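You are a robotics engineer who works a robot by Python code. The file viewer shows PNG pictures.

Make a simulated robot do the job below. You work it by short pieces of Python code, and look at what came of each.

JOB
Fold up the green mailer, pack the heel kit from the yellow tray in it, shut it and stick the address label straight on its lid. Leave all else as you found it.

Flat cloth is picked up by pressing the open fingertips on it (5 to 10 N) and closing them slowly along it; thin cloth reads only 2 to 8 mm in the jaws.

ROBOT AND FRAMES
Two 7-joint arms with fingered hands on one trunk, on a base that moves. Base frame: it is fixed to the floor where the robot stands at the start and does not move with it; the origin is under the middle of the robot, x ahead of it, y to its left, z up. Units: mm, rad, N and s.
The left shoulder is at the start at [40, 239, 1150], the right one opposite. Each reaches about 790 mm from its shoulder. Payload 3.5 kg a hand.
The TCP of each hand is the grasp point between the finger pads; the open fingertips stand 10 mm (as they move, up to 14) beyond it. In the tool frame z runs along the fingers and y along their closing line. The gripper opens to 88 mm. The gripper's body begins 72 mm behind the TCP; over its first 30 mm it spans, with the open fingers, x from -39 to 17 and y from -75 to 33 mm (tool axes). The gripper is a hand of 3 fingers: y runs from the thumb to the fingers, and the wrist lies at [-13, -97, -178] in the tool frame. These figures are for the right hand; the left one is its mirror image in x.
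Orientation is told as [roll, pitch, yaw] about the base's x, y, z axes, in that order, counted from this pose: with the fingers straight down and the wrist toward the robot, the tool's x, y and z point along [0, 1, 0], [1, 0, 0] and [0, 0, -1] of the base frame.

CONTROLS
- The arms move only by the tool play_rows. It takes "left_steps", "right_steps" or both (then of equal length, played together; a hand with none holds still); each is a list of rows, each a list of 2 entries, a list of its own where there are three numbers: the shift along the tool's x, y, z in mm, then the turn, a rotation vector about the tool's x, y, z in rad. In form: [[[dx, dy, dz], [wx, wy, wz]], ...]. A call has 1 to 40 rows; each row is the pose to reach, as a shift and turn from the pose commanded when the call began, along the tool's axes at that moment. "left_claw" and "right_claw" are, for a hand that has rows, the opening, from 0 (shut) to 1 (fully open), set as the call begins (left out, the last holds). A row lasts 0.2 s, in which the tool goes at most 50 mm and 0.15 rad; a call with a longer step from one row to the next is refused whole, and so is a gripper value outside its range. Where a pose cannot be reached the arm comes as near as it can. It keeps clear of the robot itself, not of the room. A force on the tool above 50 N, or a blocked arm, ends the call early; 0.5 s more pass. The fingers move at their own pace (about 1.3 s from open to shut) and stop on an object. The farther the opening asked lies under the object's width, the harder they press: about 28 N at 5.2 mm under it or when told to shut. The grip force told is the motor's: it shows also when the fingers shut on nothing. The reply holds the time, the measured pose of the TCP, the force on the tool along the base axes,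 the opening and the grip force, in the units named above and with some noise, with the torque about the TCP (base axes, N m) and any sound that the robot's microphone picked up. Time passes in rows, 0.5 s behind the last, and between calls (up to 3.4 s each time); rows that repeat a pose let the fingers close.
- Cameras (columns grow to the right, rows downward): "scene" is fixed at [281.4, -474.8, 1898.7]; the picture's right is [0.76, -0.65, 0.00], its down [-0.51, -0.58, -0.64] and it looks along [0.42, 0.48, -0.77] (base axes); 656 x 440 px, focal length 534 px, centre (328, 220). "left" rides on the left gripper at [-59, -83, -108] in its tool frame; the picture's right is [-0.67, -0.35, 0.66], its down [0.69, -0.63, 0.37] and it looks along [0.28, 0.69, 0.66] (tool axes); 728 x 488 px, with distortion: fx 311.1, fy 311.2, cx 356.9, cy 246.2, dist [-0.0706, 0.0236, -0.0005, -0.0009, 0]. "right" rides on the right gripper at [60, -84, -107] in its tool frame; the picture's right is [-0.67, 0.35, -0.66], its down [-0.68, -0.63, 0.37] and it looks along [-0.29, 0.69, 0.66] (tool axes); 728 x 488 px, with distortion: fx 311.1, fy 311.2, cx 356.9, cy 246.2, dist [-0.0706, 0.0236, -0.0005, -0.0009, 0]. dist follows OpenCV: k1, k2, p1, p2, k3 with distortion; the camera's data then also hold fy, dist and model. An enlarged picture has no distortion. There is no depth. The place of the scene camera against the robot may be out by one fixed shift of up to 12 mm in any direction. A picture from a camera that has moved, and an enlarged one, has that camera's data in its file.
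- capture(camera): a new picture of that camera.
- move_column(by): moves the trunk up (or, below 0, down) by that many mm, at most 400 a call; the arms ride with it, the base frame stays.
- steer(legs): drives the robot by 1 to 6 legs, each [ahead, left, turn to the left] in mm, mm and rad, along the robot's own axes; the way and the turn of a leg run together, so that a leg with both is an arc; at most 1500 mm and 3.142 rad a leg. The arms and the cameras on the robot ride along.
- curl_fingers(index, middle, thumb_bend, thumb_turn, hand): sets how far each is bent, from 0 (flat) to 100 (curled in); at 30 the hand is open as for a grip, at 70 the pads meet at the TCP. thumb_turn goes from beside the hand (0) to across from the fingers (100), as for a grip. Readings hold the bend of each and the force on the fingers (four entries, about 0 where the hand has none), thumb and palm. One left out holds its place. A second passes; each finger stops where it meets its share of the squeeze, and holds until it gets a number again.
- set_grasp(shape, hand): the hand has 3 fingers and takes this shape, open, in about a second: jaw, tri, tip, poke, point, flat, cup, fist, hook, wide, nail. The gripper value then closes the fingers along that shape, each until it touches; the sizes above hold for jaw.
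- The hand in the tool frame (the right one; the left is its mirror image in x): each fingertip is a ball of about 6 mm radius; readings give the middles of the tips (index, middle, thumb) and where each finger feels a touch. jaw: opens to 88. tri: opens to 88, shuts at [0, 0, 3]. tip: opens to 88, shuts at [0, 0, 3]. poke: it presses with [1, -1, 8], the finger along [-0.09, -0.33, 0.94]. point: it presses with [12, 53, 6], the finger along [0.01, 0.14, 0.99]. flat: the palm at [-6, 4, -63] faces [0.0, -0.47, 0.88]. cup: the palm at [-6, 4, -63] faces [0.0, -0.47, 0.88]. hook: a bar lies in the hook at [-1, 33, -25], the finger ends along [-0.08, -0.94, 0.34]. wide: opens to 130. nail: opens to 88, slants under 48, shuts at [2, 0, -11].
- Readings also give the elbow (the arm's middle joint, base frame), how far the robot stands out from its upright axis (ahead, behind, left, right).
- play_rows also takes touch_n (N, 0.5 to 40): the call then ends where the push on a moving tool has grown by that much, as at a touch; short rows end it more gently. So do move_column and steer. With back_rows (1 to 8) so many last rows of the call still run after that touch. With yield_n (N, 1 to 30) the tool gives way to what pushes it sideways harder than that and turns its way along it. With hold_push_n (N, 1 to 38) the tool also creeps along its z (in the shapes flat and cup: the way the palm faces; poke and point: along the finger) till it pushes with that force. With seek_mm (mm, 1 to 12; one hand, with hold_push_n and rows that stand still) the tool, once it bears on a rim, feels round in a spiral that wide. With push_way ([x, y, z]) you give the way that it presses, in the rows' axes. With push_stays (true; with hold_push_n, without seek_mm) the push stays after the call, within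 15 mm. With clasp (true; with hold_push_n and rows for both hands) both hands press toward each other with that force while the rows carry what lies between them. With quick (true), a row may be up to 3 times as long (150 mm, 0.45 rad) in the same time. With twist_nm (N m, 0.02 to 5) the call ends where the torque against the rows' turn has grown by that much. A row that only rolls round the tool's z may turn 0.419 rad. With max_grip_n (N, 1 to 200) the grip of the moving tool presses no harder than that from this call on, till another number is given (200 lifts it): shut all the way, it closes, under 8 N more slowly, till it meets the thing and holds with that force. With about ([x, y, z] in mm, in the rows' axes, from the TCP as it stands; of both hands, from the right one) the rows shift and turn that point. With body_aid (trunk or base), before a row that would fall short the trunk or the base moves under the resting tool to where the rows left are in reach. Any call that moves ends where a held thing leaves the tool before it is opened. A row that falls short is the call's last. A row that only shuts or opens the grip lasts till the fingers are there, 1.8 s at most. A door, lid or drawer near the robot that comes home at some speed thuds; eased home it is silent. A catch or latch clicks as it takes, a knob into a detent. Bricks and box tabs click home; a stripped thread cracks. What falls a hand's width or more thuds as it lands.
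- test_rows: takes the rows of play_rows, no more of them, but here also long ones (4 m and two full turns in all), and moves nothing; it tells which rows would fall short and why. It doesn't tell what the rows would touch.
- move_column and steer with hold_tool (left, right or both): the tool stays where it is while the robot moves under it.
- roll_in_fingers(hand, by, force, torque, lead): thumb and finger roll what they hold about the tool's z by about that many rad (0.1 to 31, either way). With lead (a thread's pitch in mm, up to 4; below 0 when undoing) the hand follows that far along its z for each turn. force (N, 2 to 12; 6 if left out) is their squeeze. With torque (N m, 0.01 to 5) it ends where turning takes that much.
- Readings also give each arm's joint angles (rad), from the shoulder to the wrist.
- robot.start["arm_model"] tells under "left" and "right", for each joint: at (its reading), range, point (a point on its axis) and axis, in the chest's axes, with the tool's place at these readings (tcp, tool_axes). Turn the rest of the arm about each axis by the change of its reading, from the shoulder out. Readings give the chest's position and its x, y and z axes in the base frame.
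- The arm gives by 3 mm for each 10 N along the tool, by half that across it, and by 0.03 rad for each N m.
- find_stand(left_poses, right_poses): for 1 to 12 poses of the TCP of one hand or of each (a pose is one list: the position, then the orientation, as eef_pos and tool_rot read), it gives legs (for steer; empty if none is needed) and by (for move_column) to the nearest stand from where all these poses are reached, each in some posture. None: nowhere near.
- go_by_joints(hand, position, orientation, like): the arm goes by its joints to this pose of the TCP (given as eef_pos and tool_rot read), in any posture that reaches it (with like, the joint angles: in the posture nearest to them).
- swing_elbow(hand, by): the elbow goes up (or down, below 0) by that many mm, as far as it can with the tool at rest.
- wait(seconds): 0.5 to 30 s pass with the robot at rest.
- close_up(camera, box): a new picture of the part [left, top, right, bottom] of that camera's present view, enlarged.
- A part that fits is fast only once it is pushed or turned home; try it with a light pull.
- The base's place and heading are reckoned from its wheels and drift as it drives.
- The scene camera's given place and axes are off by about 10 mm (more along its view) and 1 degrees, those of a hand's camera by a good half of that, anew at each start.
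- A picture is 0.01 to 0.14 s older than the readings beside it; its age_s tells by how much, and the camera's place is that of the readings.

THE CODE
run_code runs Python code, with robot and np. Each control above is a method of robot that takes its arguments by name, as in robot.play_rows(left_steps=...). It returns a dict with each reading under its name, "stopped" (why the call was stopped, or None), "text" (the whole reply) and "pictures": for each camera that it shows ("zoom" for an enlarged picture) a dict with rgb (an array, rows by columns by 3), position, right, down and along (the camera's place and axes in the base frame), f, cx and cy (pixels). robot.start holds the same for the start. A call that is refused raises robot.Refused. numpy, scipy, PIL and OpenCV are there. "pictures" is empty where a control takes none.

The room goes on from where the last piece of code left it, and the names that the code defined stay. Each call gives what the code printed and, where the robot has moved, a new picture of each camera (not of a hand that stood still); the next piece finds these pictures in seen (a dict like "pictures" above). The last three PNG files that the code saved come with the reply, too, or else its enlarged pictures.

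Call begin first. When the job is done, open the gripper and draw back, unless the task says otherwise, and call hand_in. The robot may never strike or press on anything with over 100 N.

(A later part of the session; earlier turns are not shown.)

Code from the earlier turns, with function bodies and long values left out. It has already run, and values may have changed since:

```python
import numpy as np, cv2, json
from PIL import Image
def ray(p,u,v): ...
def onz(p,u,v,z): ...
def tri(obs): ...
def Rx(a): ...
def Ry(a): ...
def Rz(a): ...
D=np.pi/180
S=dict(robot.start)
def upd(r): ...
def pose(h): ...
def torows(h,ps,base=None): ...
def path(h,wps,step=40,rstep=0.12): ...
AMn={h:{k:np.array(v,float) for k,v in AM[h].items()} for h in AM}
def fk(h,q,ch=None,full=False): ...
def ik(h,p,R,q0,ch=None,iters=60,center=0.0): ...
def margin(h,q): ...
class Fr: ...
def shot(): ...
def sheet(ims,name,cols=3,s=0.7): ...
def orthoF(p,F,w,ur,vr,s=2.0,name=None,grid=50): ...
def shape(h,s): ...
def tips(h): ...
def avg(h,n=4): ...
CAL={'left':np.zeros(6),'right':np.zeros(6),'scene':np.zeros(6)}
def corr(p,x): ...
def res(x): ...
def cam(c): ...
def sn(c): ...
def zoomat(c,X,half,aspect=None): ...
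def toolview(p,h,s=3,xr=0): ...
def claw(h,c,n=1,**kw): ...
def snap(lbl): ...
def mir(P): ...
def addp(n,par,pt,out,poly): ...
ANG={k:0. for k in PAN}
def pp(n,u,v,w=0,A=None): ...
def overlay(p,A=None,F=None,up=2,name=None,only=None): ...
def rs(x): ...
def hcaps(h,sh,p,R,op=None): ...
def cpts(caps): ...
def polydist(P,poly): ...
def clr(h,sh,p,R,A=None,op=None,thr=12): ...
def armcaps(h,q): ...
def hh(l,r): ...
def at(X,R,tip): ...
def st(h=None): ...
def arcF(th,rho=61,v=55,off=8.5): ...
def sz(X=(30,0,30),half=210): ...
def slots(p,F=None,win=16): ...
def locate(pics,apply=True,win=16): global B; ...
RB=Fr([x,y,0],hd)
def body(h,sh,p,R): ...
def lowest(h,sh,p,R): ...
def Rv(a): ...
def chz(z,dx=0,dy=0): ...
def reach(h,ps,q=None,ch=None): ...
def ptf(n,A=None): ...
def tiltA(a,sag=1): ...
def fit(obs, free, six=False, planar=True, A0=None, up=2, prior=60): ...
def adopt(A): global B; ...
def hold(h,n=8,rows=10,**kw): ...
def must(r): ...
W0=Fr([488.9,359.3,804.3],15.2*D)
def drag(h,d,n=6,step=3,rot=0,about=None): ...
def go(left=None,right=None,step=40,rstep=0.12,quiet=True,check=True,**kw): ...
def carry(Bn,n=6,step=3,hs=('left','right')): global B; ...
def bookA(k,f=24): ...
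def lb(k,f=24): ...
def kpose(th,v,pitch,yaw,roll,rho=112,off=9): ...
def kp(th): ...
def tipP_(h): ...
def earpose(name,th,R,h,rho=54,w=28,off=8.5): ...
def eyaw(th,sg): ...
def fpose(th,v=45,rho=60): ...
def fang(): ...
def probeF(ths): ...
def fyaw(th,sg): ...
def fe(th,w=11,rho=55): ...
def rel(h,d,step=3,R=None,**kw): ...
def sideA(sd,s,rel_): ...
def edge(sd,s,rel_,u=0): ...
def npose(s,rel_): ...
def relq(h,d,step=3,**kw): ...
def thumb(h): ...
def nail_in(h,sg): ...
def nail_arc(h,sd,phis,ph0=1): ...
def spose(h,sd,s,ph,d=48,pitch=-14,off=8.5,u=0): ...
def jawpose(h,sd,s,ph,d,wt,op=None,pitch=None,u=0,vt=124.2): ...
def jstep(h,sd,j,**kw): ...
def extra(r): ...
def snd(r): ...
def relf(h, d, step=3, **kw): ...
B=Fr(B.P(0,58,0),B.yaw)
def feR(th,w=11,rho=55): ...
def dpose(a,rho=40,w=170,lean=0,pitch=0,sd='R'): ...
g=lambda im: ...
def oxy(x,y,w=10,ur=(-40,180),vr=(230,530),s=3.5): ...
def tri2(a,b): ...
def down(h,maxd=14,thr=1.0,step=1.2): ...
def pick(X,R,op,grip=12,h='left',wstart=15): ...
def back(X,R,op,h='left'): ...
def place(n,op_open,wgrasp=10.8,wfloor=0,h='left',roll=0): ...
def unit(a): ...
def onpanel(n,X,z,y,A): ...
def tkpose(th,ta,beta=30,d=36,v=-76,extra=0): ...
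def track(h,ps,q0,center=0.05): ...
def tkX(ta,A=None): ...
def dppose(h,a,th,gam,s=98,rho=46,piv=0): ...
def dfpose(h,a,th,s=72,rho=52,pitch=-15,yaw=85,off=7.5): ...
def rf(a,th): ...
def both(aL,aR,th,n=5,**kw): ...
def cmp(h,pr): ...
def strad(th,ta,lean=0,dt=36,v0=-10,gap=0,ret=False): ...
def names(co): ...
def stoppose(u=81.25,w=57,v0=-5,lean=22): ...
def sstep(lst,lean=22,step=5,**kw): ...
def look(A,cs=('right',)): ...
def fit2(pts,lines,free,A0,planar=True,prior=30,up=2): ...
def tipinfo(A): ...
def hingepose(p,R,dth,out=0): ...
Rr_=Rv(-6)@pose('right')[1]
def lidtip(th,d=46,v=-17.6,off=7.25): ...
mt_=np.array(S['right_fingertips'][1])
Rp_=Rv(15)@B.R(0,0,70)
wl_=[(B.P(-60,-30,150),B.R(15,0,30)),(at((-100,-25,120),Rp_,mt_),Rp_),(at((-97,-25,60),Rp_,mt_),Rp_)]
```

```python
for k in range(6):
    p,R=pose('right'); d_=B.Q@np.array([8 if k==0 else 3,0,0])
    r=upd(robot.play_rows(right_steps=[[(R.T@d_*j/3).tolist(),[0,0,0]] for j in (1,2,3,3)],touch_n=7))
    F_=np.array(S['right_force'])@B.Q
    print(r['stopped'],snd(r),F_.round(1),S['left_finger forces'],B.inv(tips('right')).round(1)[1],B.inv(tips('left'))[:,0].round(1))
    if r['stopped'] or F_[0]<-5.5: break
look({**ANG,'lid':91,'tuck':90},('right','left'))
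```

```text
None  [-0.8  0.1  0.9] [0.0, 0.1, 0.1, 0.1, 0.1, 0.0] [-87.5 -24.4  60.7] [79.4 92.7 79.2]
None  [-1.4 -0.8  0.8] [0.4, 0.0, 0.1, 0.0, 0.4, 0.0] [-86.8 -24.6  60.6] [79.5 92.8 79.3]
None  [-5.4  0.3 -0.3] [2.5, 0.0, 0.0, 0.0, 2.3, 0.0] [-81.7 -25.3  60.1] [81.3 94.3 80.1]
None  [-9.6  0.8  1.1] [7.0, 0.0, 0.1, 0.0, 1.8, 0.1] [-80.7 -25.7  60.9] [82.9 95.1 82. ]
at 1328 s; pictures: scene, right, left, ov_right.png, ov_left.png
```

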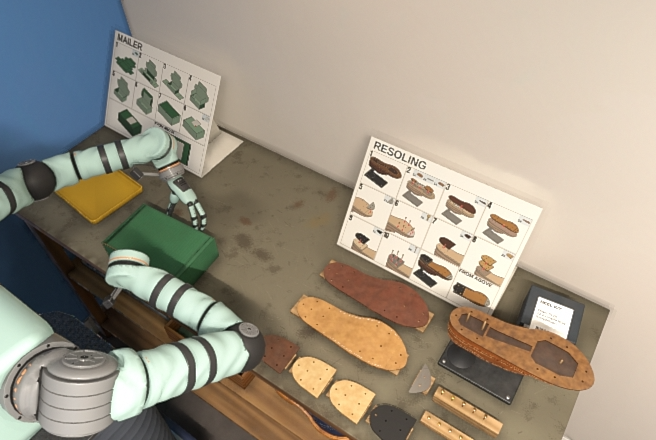

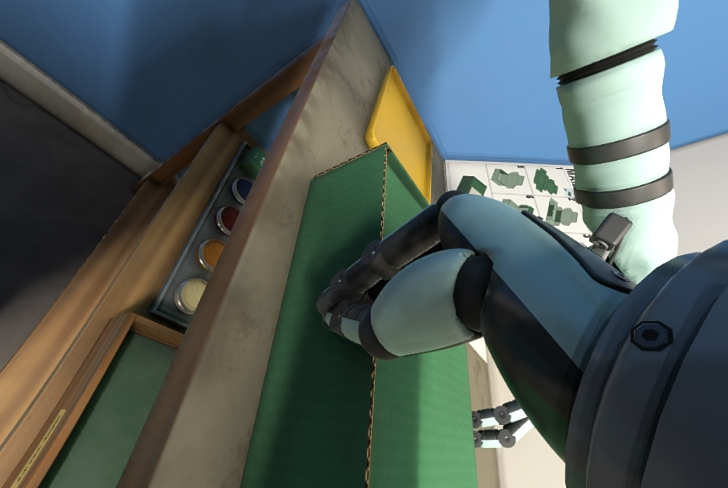

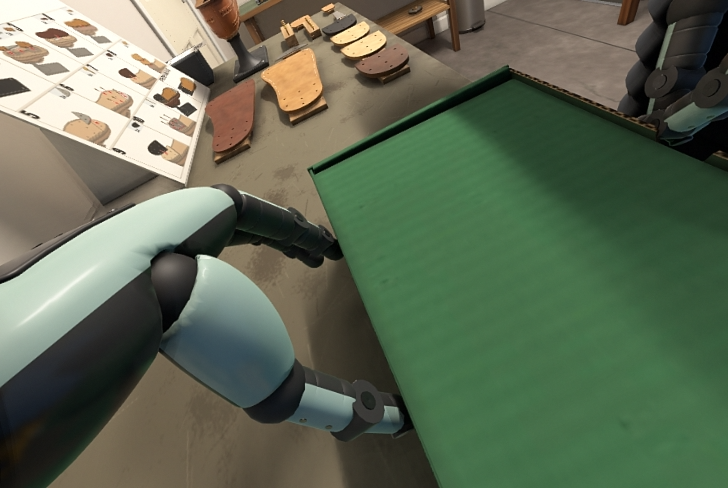

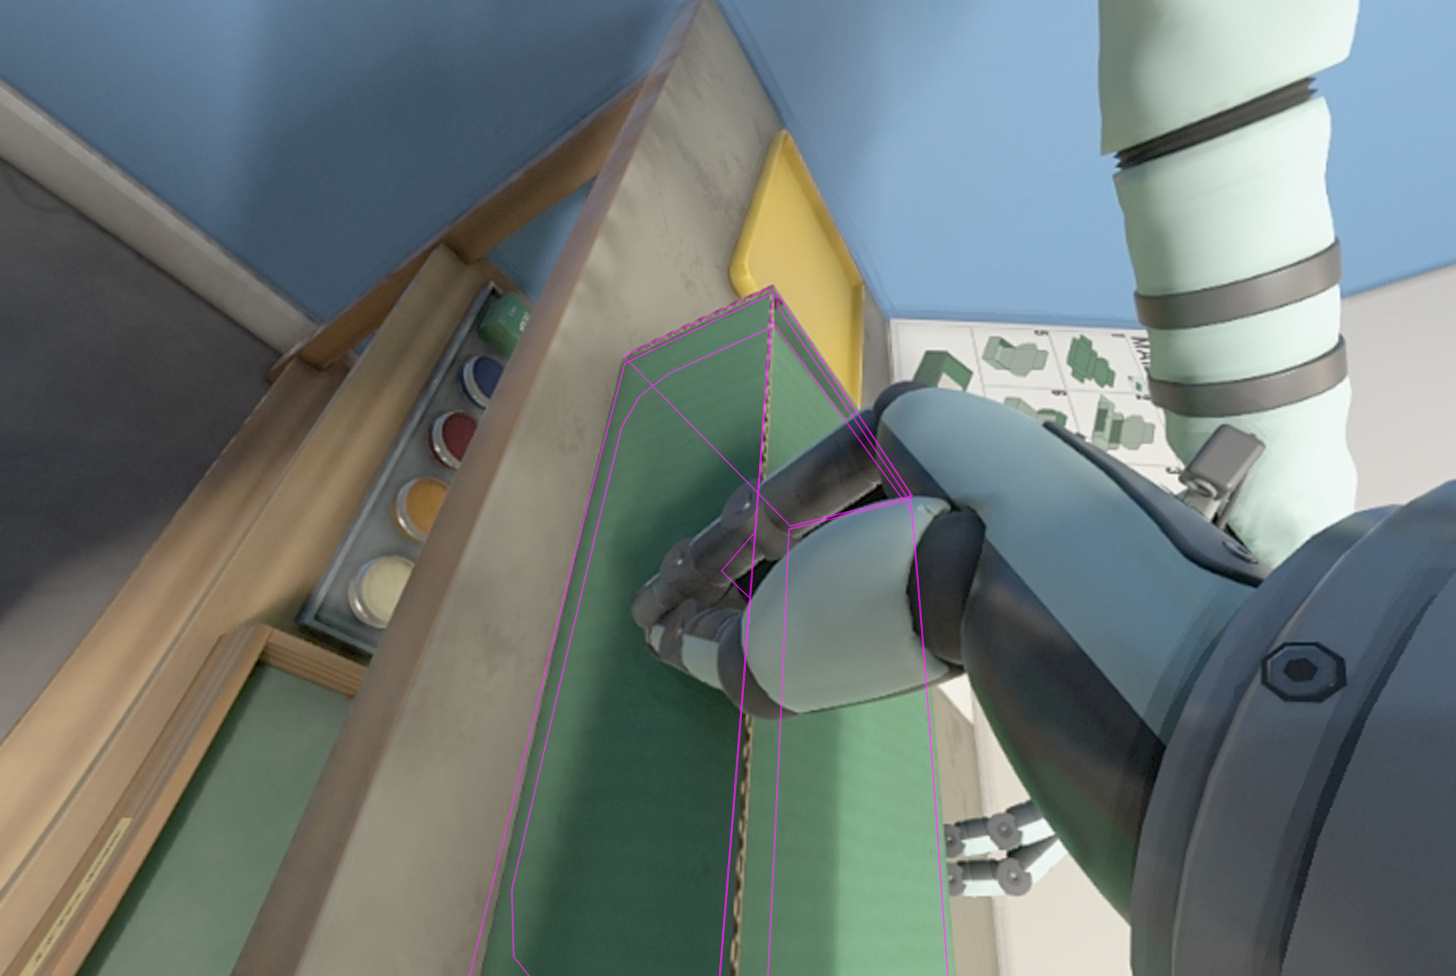

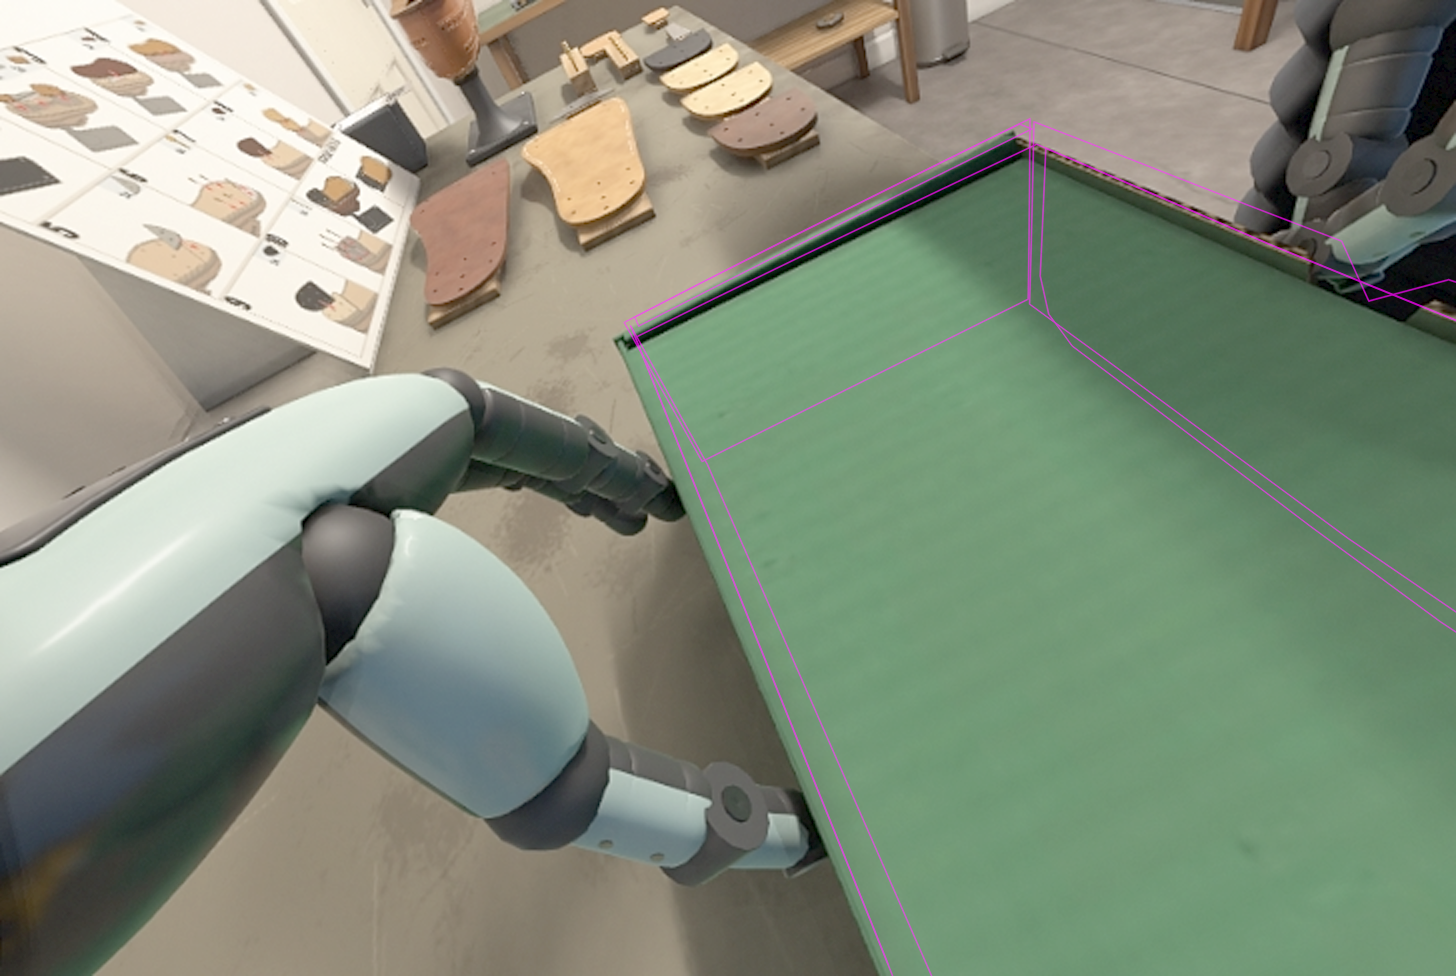

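```python
relf('right',(-8,0,0),step=2); relf('right',(-10,0,5),step=5); relf('right',(0,0,70),step=15)
relf('left',(20,0,5),step=5); relf('left',(10,0,70),step=15)
go(right=[(B.P(-40,-220,220),B.R(0,0,70))],step=35)
p=sz((0,0,50),130); p_scene=p
Image.fromarray(g(overlay(p,{**ANG,'lid':91,'tuck':90,'F':90},only=['TL','TR','F']))).save('ov_scene.png')
z=zoomat('right',B.P(0,-20,60),120); Image.fromarray(g(z['rgb'])).save('z1.png')
```

```text
at 1339 s; pictures: scene, right, left, ov_scene.png, z1.png
```

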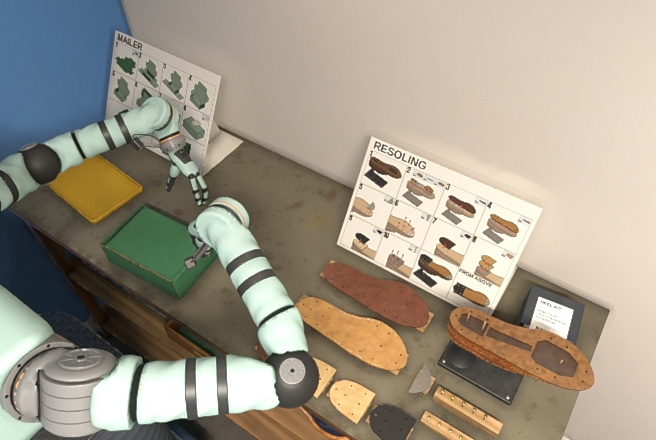

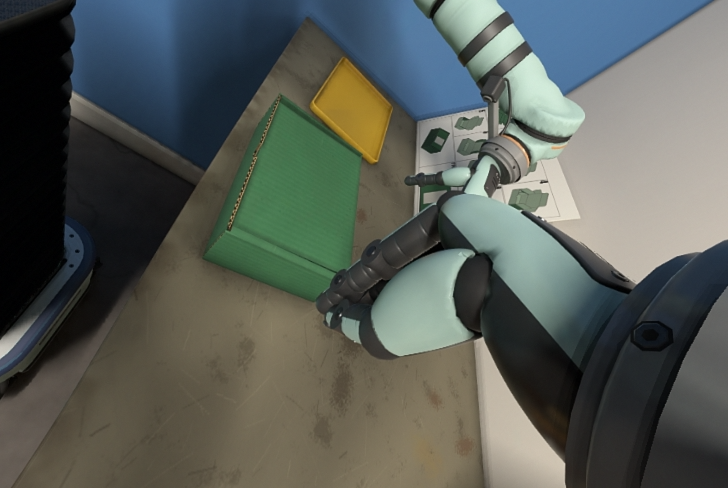

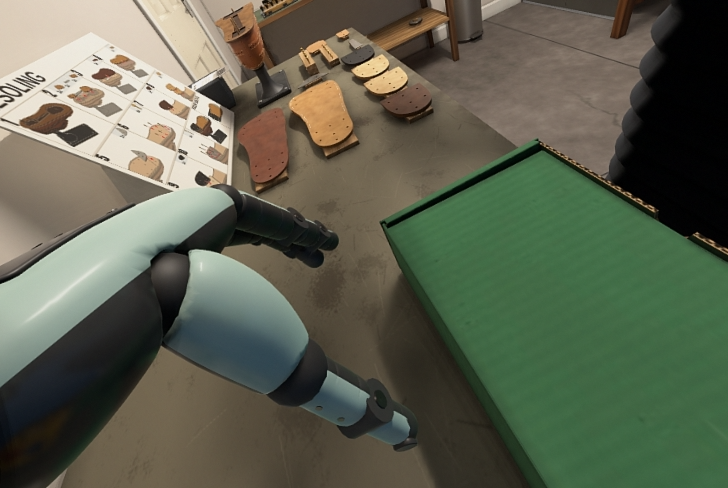

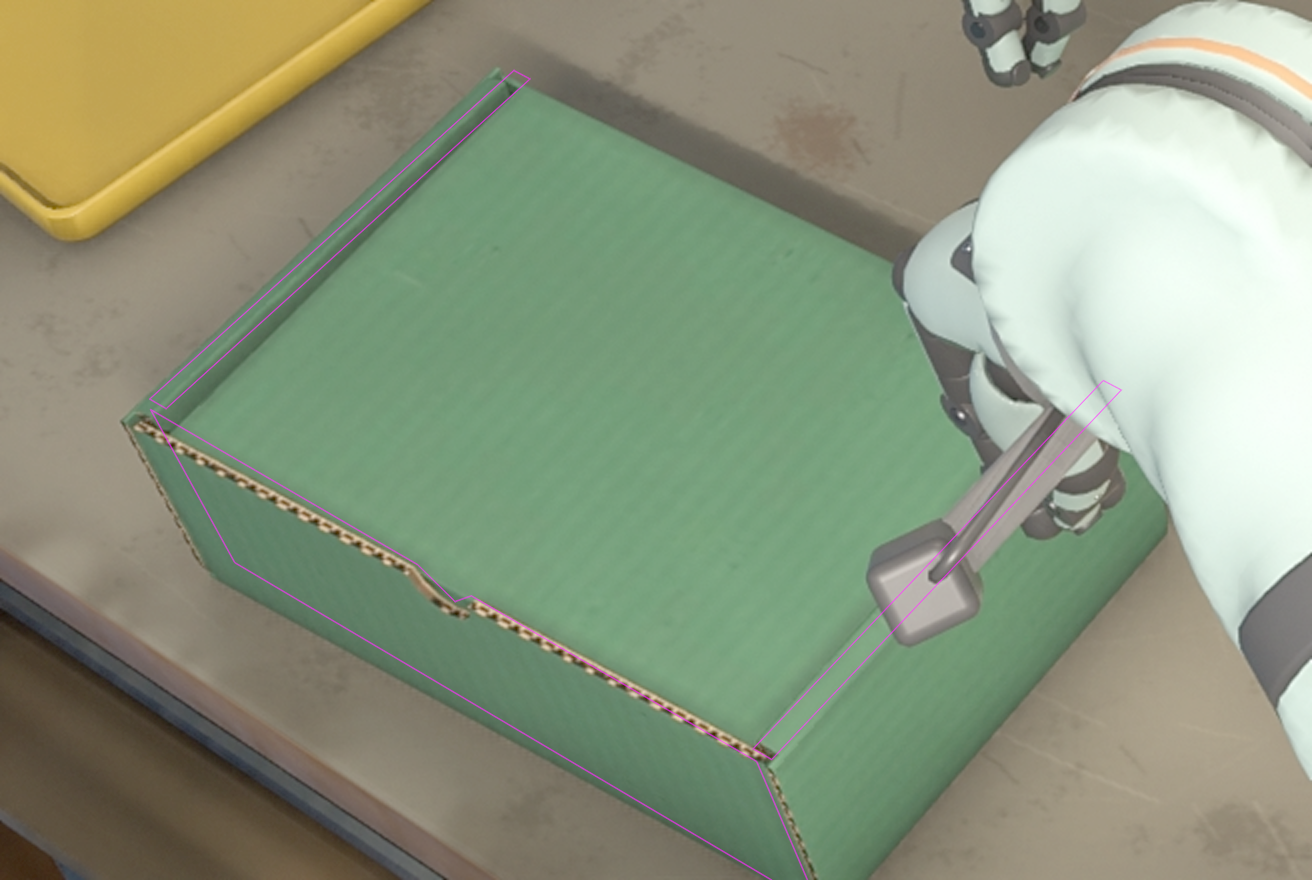

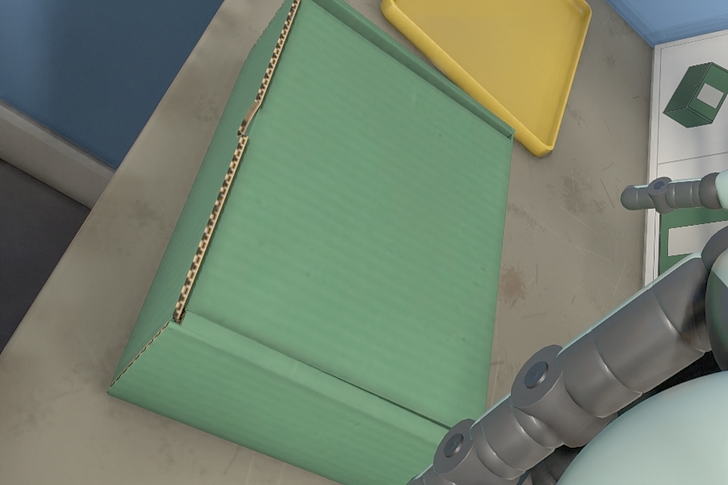

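```python
def szb(box): return corr(robot.close_up(camera='scene',box=box)['pictures']['zoom'],CAL['scene'])
zlab=szb([495,275,605,349]); Image.fromarray(cv2.resize(zlab['rgb'],None,fx=2,fy=2,interpolation=cv2.INTER_CUBIC)).save('z1.png')
zl2=szb([400,240,656,412]); Image.fromarray(cv2.resize(zl2['rgb'],None,fx=2,fy=2,interpolation=cv2.INTER_CUBIC)).save('z2.png')
z=corr(robot.close_up(camera='left',box=[170,10,320,110])['pictures']['zoom'],CAL['left']); zlabL=z; Image.fromarray(cv2.resize(z['rgb'],None,fx=2,fy=2,interpolation=cv2.INTER_CUBIC)).save('z3.png')
```

```text
at 1339 s; pictures: z1.png, z2.png, z3.png
```

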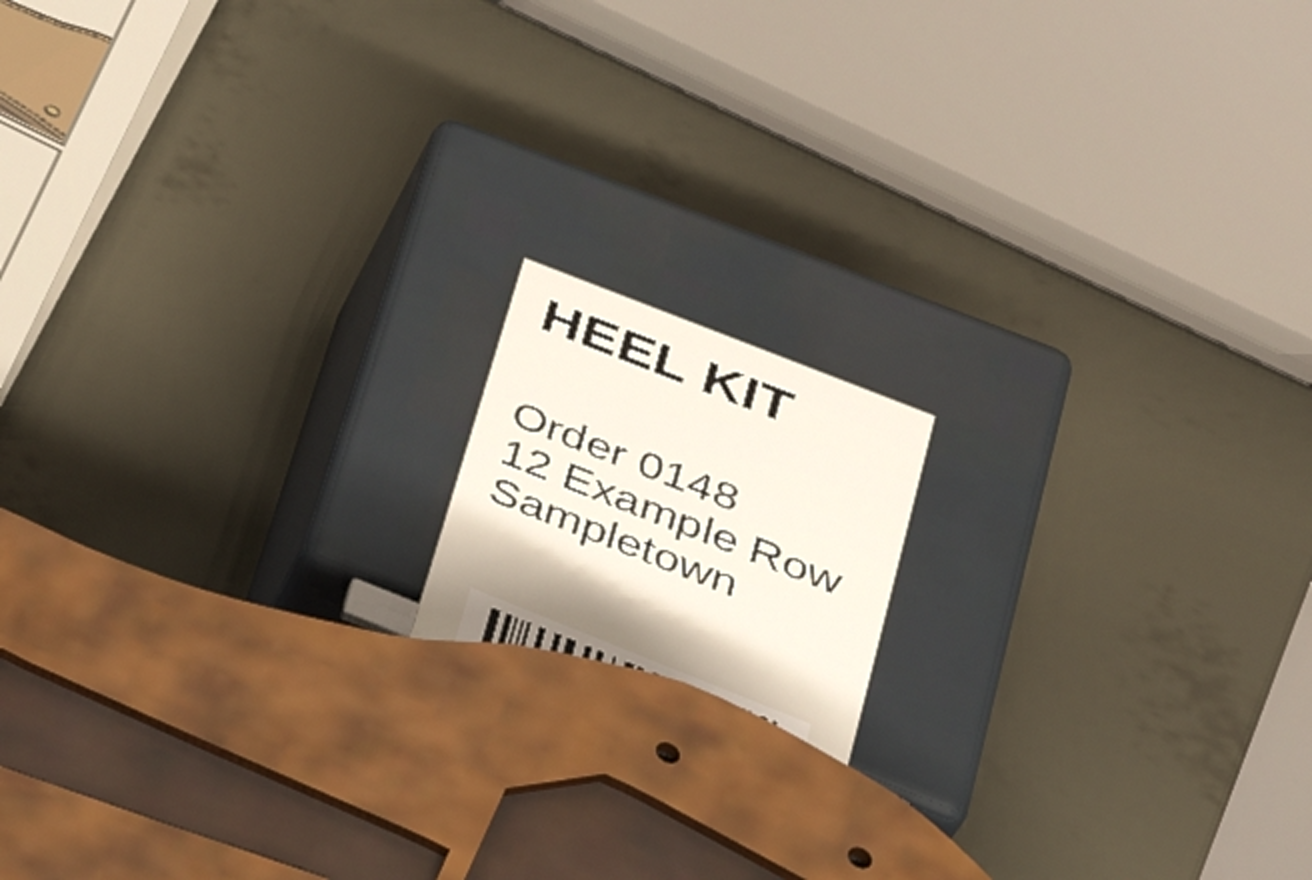

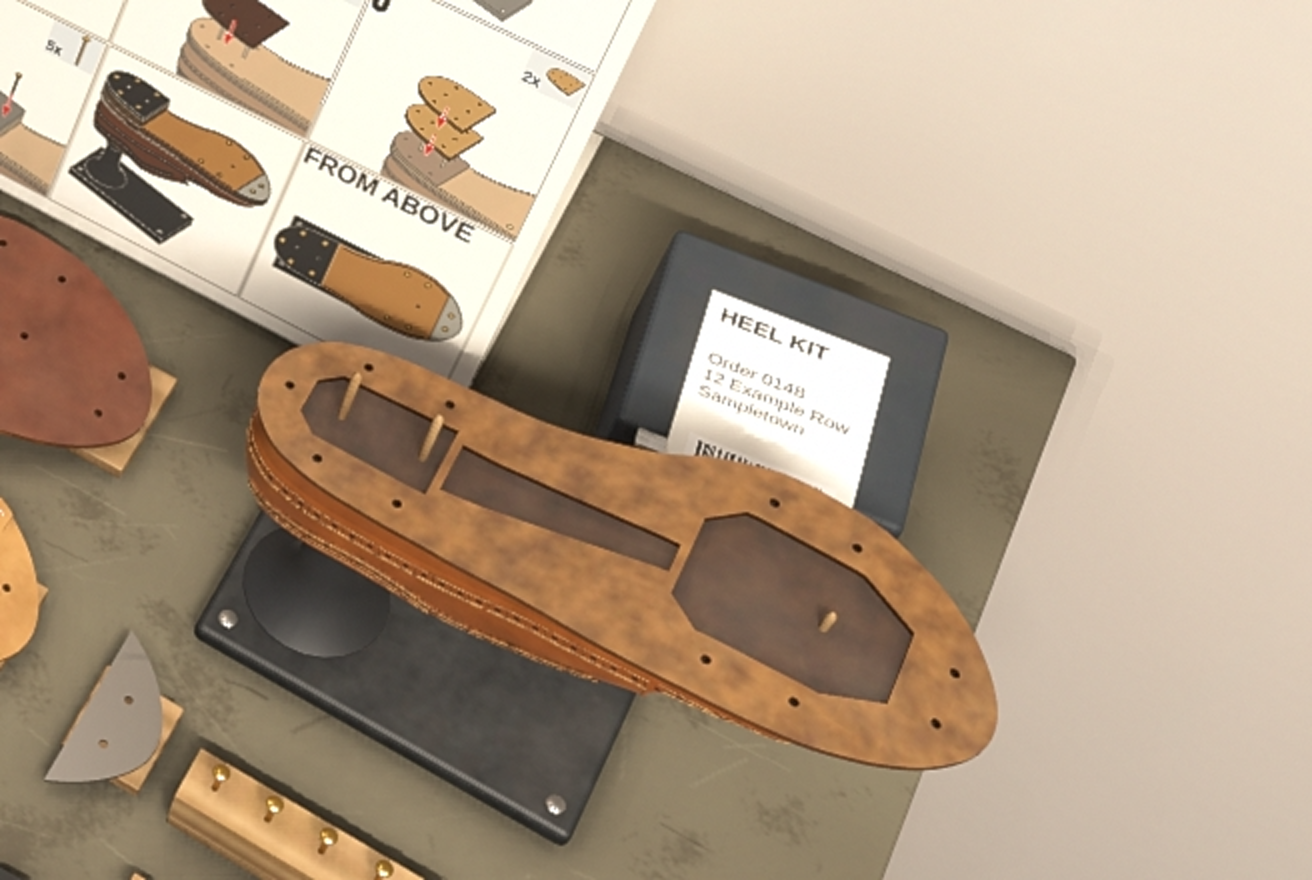

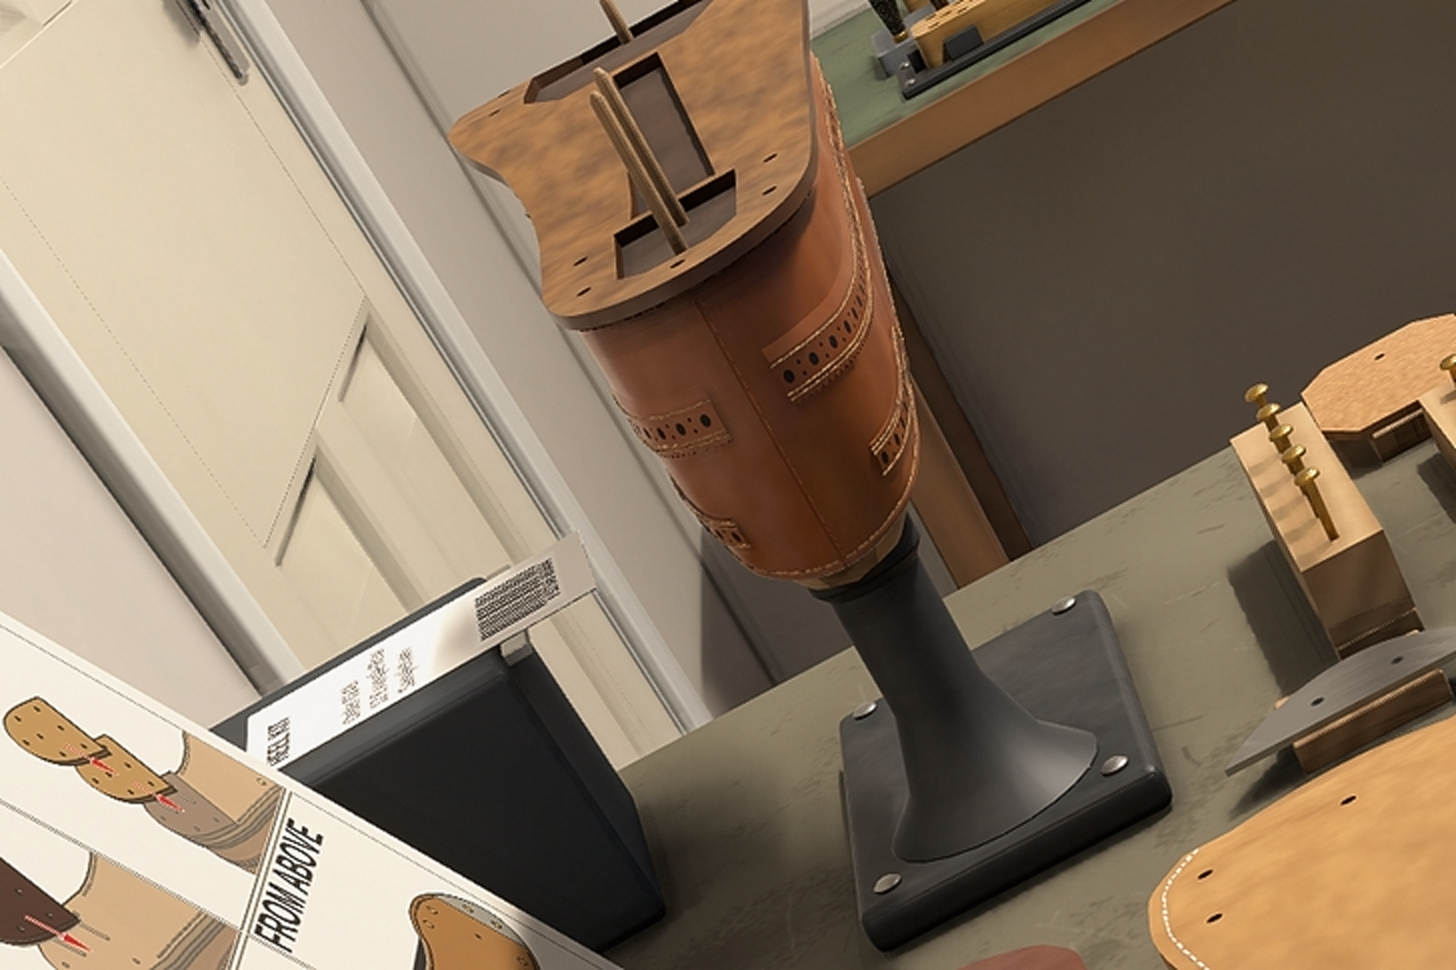

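```python
U2=lambda px:((np.array(px)+.5)/2-.5)
def tri_(*obs):
    M=np.zeros((3,3)); b=np.zeros(3); L=[]
    for p,px in obs:
        o=np.array(p['position']); d=onz(p,*U2(px),0)-o if False else None
        d=ray(p,*U2(px)); d=d[1] if isinstance(d,tuple) else d; d=unit(d); P=np.eye(3)-np.outer(d,d); M+=P; b+=P@o; L.append((o,P))
    X=np.linalg.solve(M,b); return X,[round(float(np.linalg.norm(P@(X-o))),1) for o,P in L]
for n,ob in {'label BR':((zlab,(936,416)),(zlabL,(249,716))),
 'peg1 top':((zl2,(356,374)),(zlabL,(595,92))),'peg2 top':((zl2,(439,416)),(zlabL,(599,70))),
 'screw FL':((zl2,(227,617)),(zlabL,(1115,764))),'screw FR':((zl2,(555,803)),(zlabL,(1064,604))),
 'bar left':((zlab,(352,580)),(zlabL,(503,647)))}.items():
    X,e=tri_(*ob); print(n,X.round(),W0.inv(X).round(),e)
for n,px in {'bench BR':(1074,358),'bench R':(888,878),'bench back':(604,140)}.items(): print(n,W0.inv(onz(zl2,*U2(px),802)).round())
```

```text
label BR [1084. -375.  877.] [ 381. -864.   73.] [0.7, 0.7]
peg1 top [ 840. -257.  981.] [ 177. -687.  176.] [0.1, 0.1]
peg2 top [ 850. -290.  981.] [ 178. -721.  176.] [0.1, 0.1]
screw FL [ 804. -257.  814.] [ 143. -677.   10.] [0.1, 0.1]
screw FR [ 846. -399.  815.] [ 146. -825.   10.] [0.4, 0.4]
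bar left [ 973. -326.  877.] [ 287. -788.   73.] [0.7, 0.7]
bench BR [ 486. -941.   -2.]
bench R [ 199. -950.   -2.]
bench back [ 481. -714.   -2.]
at 1339 s; pictures: none, as the robot has not moved
```

```python
f_=lambda p,px,z:W0.inv(onz(p,*U2(px),z)).round(1)
for n,px in {'lab BL':(524,258),'lab BR':(936,416),'lab L':(412,632),'lab R':(850,762),'disp BL':(440,120),'disp BR':(1072,360),'disp FR':(960,832),'bar':(352,580)}.items(): print(n,f_(zlab,px,877))
for n,px in {'lab FR':(579,531),'lab FL':(596,589),'lab BR':(249,716),'bar':(503,647),'bar2':(526,636)}.items(): print(n,f_(zlabL,px,877))
print('shoe',[f_(zl2,px,954).tolist() for px in [(258,395),(330,341),(450,385),(600,442),(760,470),(880,522),(975,640),(997,720),(940,768),(800,748),(600,660),(400,555),(290,470)]])
ps0=cam('scene')
print('card base',W0.inv(onz(ps0,338,244,802)).round(), f_(zl2,(470,395),802))
X,e=tri([(zl2,*U2((515,245))),(zlabL,*U2((281,795)))]); print(W0.inv(X).round(),e)
print(W0.inv([67.4,186,0]),RB.yaw/D,W0.yaw/D)
```

```text
lab BL [ 370.5 -788.9   72.7]
lab BR [ 380.6 -864.4   72.7]
lab L [ 282.7 -800.9   72.7]
lab R [ 301.9 -875.    72.7]
disp BL [ 391.3 -764.4   72.7]
disp BR [ 406.7 -881.3   72.7]
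disp FR [ 299.5 -895.6   72.7]
bar [ 286.7 -787.9   72.7]
lab FR [ 269.2 -878.    72.7]
lab FL [ 259.5 -801.7   72.7]
lab BR [ 382.6 -865.9   72.7]
bar [ 288.9 -792.3   72.7]
bar2 [ 281.4 -791.1   72.7]
shoe [[163.5, -656.5, 149.7], [202.2, -669.3, 149.7], [210.7, -717.5, 149.7], [220.2, -776.4, 149.7], [243.7, -832.3, 149.7], [248.1, -878.0, 149.7], [220.5, -922.9, 149.7], [193.9, -939.2, 149.7], [164.3, -927.9, 149.7], [143.1, -883.8, 149.7], [134.2, -811.2, 149.7], [131.5, -732.2, 149.7], [140.5, -681.7, 149.7]]
card base [ 287. -298.   -2.] [ 310.6 -718.3   -2.3]
[ 339. -708.   82.] [1.7, 1.7]
[-452.2  -56.7 -804.3] 15.126085791453734 15.2
at 1339 s; pictures: none, as the robot has not moved
```

```python
go(left=[(B.P(100,120,220),Rv(-10)@B.R(0,0,-80)),(RB.P(370,250,1080),RB.R(0,0,-60))],step=40)
print(S['left_joint angles'],S['stands out'])
go(right=[(RB.P(380,-260,1120),RB.R(0,0,40))],step=40)
print(S['right_joint angles'],S['stands out'])
for R_ in (RB.R(0,-10,-60),):
    t_=robot.test_rows(right_steps=torows('right',path('right',[(RB.P(330,-480,1150),R_)],40,0.12)))['text']; print(t_)
```

```text
[0.702, 1.812, -0.332, 2.255, 2.409, -1.136, -0.012] [454.0, 257.0, 600.0, 529.0]
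[0.939, 1.892, -0.429, 2.295, 2.283, -1.173, 0.468] [416.0, 257.0, 600.0, 595.0]
every row is in reach
right fingertips at the last pose, as now bent (base frame): [[517.0, -188.0, 1147.0], [505.0, -197.0, 1147.0], [511.0, -191.0, 1148.0]]
at 1344 s; pictures: scene, right, left
```

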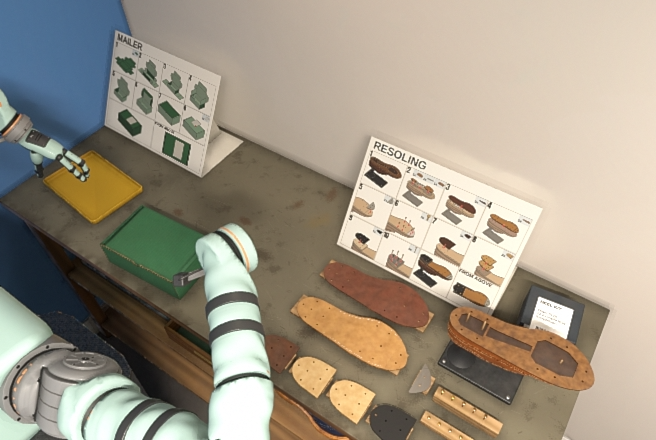

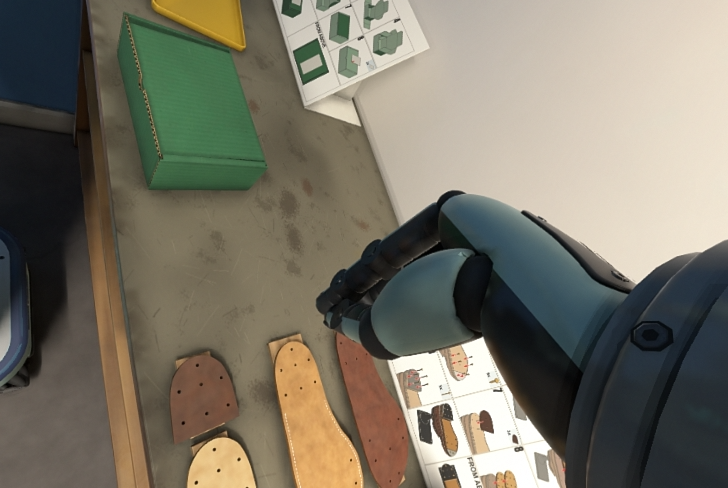

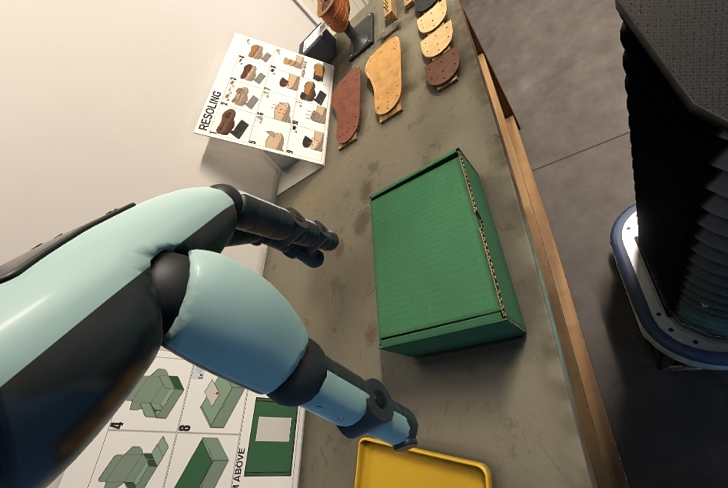

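```python
print([(k,v) for k,v in S.items() if k.startswith('robot')])
pbox_L=cam('left'); pbox_R=cam('right')
def drive(*legs,**kw):
    global RB
    r=upd(robot.steer(legs=[list(map(float,l)) for l in legs],**kw)); k=[k for k in S if k.startswith('robot x')][0]; x,y,h=S[k]
    RB=Fr(np.array([x,y,0.]),h); print(r['stopped'],snd(r),'W0',W0.inv(RB.o)[:2].round(),round((h-W0.yaw)/D,1),S['stands out']); return r
drive((-40,-400,0))
go(left=[(RB.P(330,200,1150),RB.R(0,-30,-80))],step=40); print(S['left_joint angles'],S['stands out'])
pl_=cam('left')
orthoF(pl_,W0,-804,(-1200,600),(-2400,-400),s=0.5,name='z1.png',grid=200);
```

```text
[('robot x, y, heading', [67.4, 186.0, 0.264])]
None  W0 [-491. -457.] -0.2 [415.0, 257.0, 599.0, 596.0]
[0.459, 1.094, 0.34, 2.251, 2.608, -1.548, 0.054] [415.0, 257.0, 580.0, 595.0]
at 1350 s; pictures: scene, right, left, z1.png
```

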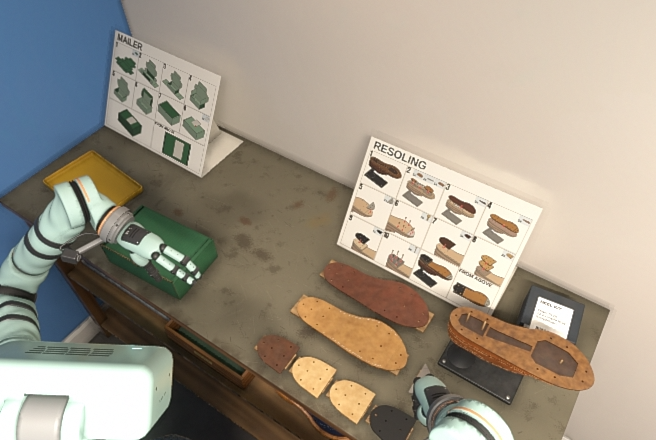

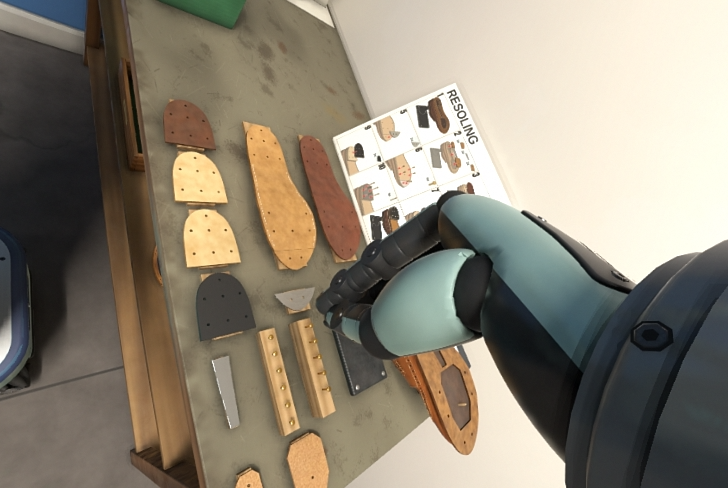

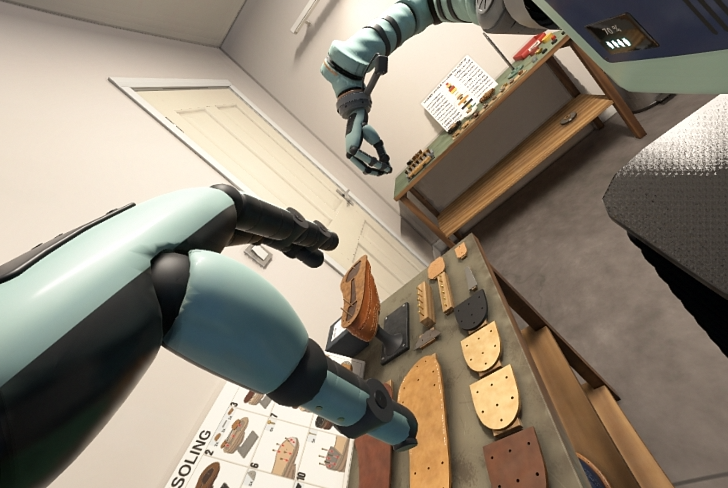

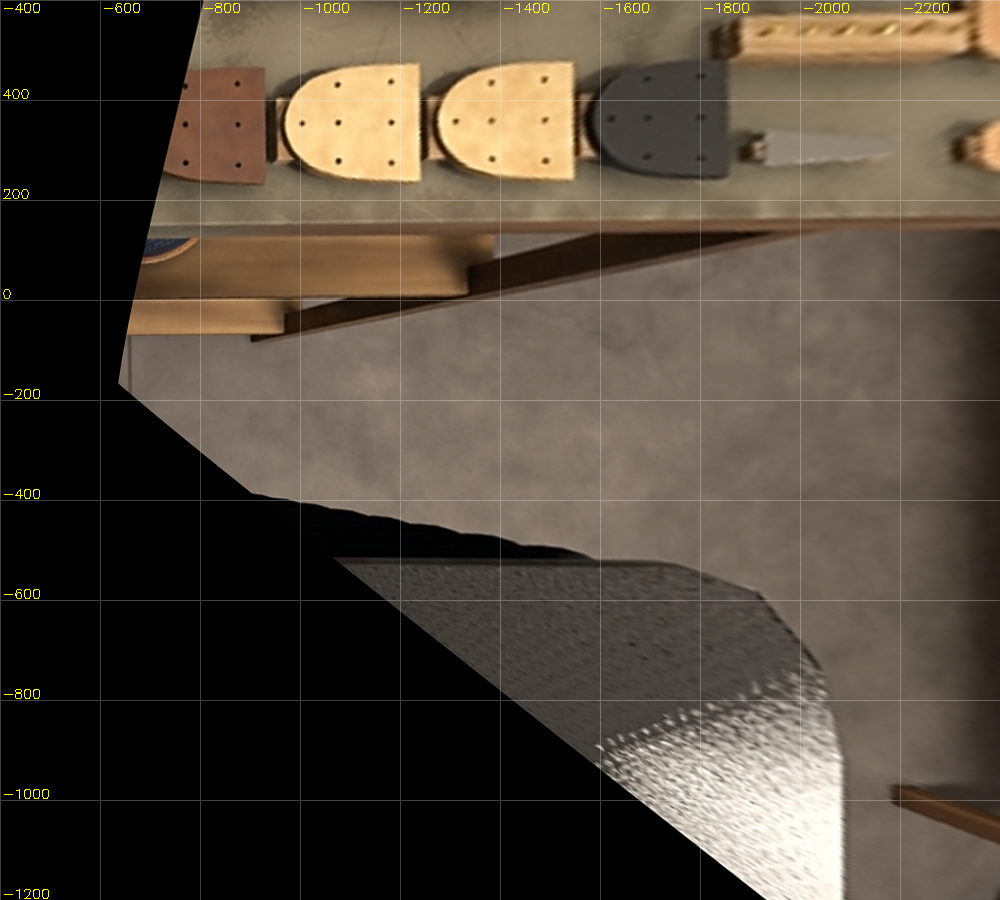

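```python
go(right=[(RB.P(330,-480,1150),RB.R(0,-10,-60))],step=40); print(S['right_joint angles'],S['stands out'])
pr_=cam('right')
orthoF(pr_,W0,-804,(-1200,600),(-2400,-400),s=0.5,name='z1.png',grid=200);
```

```text
[0.949, 2.4, -0.663, 2.365, 1.885, -1.602, 2.126] [367.0, 257.0, 580.0, 542.0]
at 1355 s; pictures: scene, right, z1.png
```

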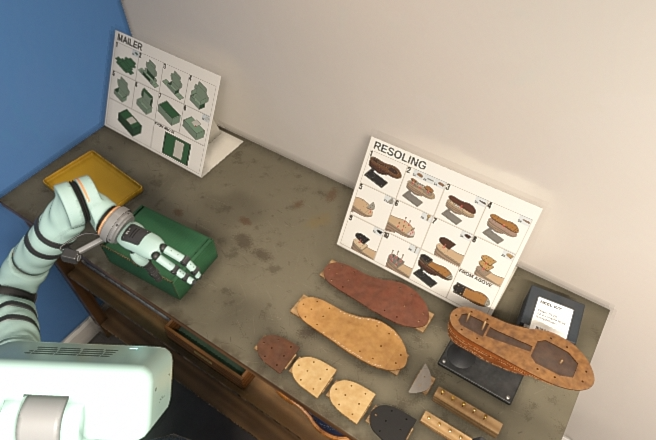

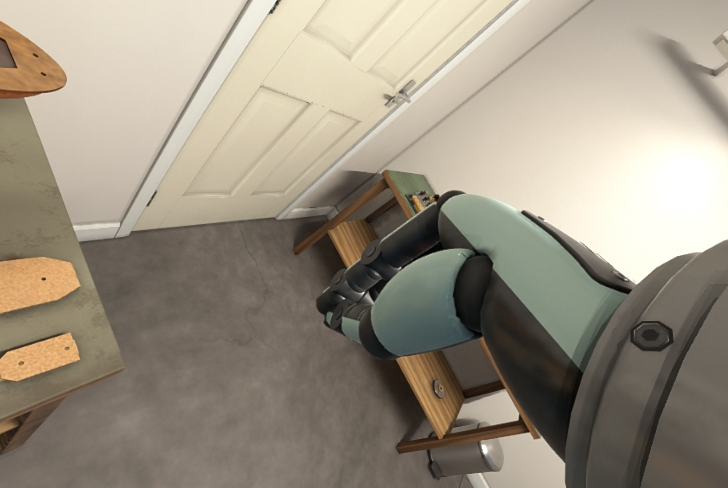

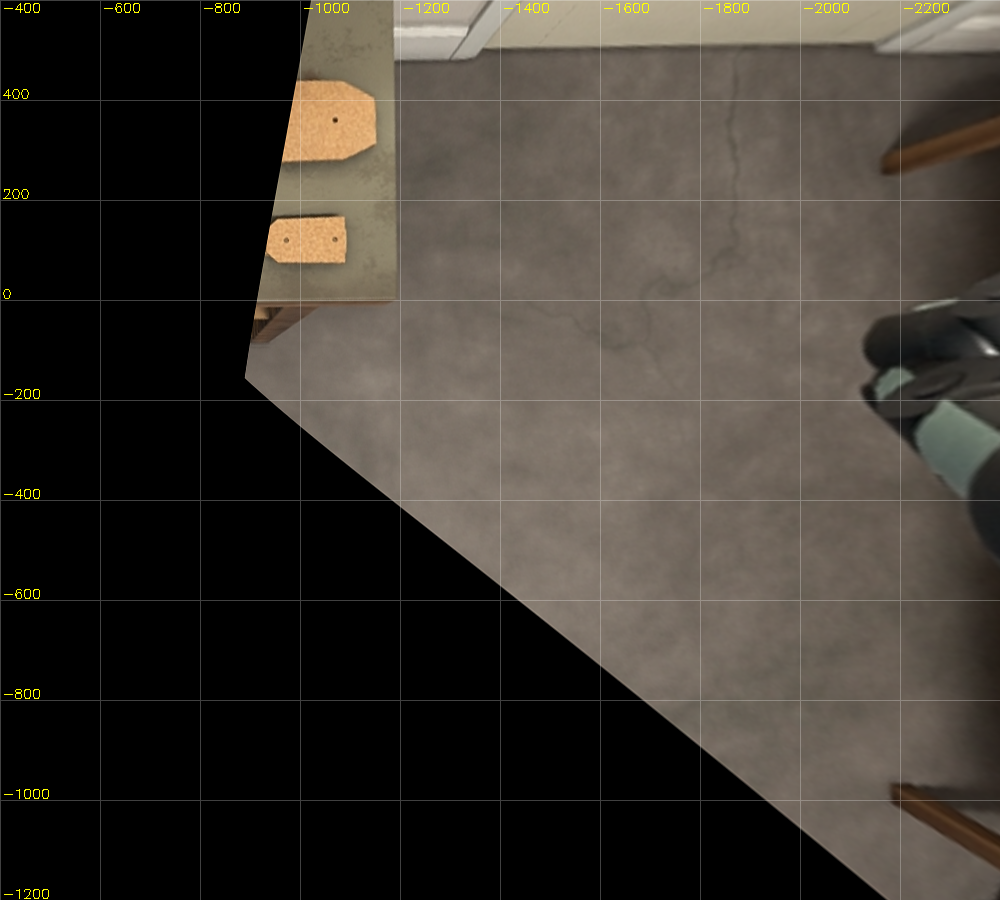

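```python
def Rpick(F,alpha=8,roll=0,pitch=0):
    # tool z horizontal along +v turned alpha toward +u, thumb on top
    z=np.array([np.sin(alpha*D),np.cos(alpha*D),0]); y=np.array([0,0,-1.]); R=np.c_[np.cross(y,z),y,z]
    return F.Q@R@Rx(-pitch*D)@Rz(roll*D)
print(Rpick(W0,8,0,10)[:,2])
Ppick=W0.P(275,-866,73); Rp=Rpick(W0)
def trial(c,hd,P,R,h='right',n=25):
    F=Fr(W0.P(c[0],c[1],-804.3),W0.yaw+hd*D); p2=RB.P(F.inv(P)); R2=RB.Q@F.Q.T@R; sol=[]
    rng=np.random.default_rng(0); lo,hi=AMn[h]['range'].T
    for k in range(n):
        q,ep,er=ik(h,p2,R2,rng.uniform(lo,hi),center=0.5,iters=80)
        if ep<1 and er<0.01:
            m=np.minimum(q-lo,hi-q).min(); el=W0.inv(F.P(RB.inv(fk(h,q,full=True)[2][3])))
            if not any(np.abs(q-s[1]).max()<0.4 for s in sol): sol.append((round(m,2),q.round(2),el.round()))
    return sorted(sol,key=lambda s:-s[0])
for c,hd in (((-150,-1350),45),((-100,-1400),30),((-50,-1380),10),((-50,-1450),60)):
    print(c,hd)
    for s in trial(c,hd,Ppick,Rp)[:4]: print('   ',s)
```

```text
[-0.1  1.  -0.2]
(-150, -1350) 45
    (np.float64(0.88), array([ 1.4,  0.5, -1.6,  1.3,  0.6, -0.5, -1.8]), array([  296., -1294.,   291.]))
    (np.float64(0.1), array([ 1.2,  0.5, -1.3,  1.3, -2.8,  0.7,  0.7]), array([  289., -1313.,   245.]))
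    (np.float64(0.03), array([ 0.7, -0.4,  0.2,  1.3,  0.4, -1.1,  2.9]), array([   79., -1277.,   134.]))
(-100, -1400) 30
    (np.float64(0.05), array([ 1.5, -0.3, -1.5,  0.2, -1.6,  0.3, -0.2]), array([  160., -1300.,   268.]))
    (np.float64(0.03), array([ 1.5, -0.4, -1.8,  0.2,  2.2, -0.3,  3. ]), array([  156., -1299.,   267.]))
(-50, -1380) 10
(-50, -1450) 60
    (np.float64(0.83), array([ 1.3,  0.4, -1.4,  1.2,  0.6, -0.8, -1.7]), array([  357., -1286.,   260.]))
    (np.float64(0.06), array([ 0.8, -0.2, -0.1,  1.2,  2.8,  1. , -0.3]), array([  193., -1322.,   131.]))
at 1355 s; pictures: none, as the robot has not moved
```

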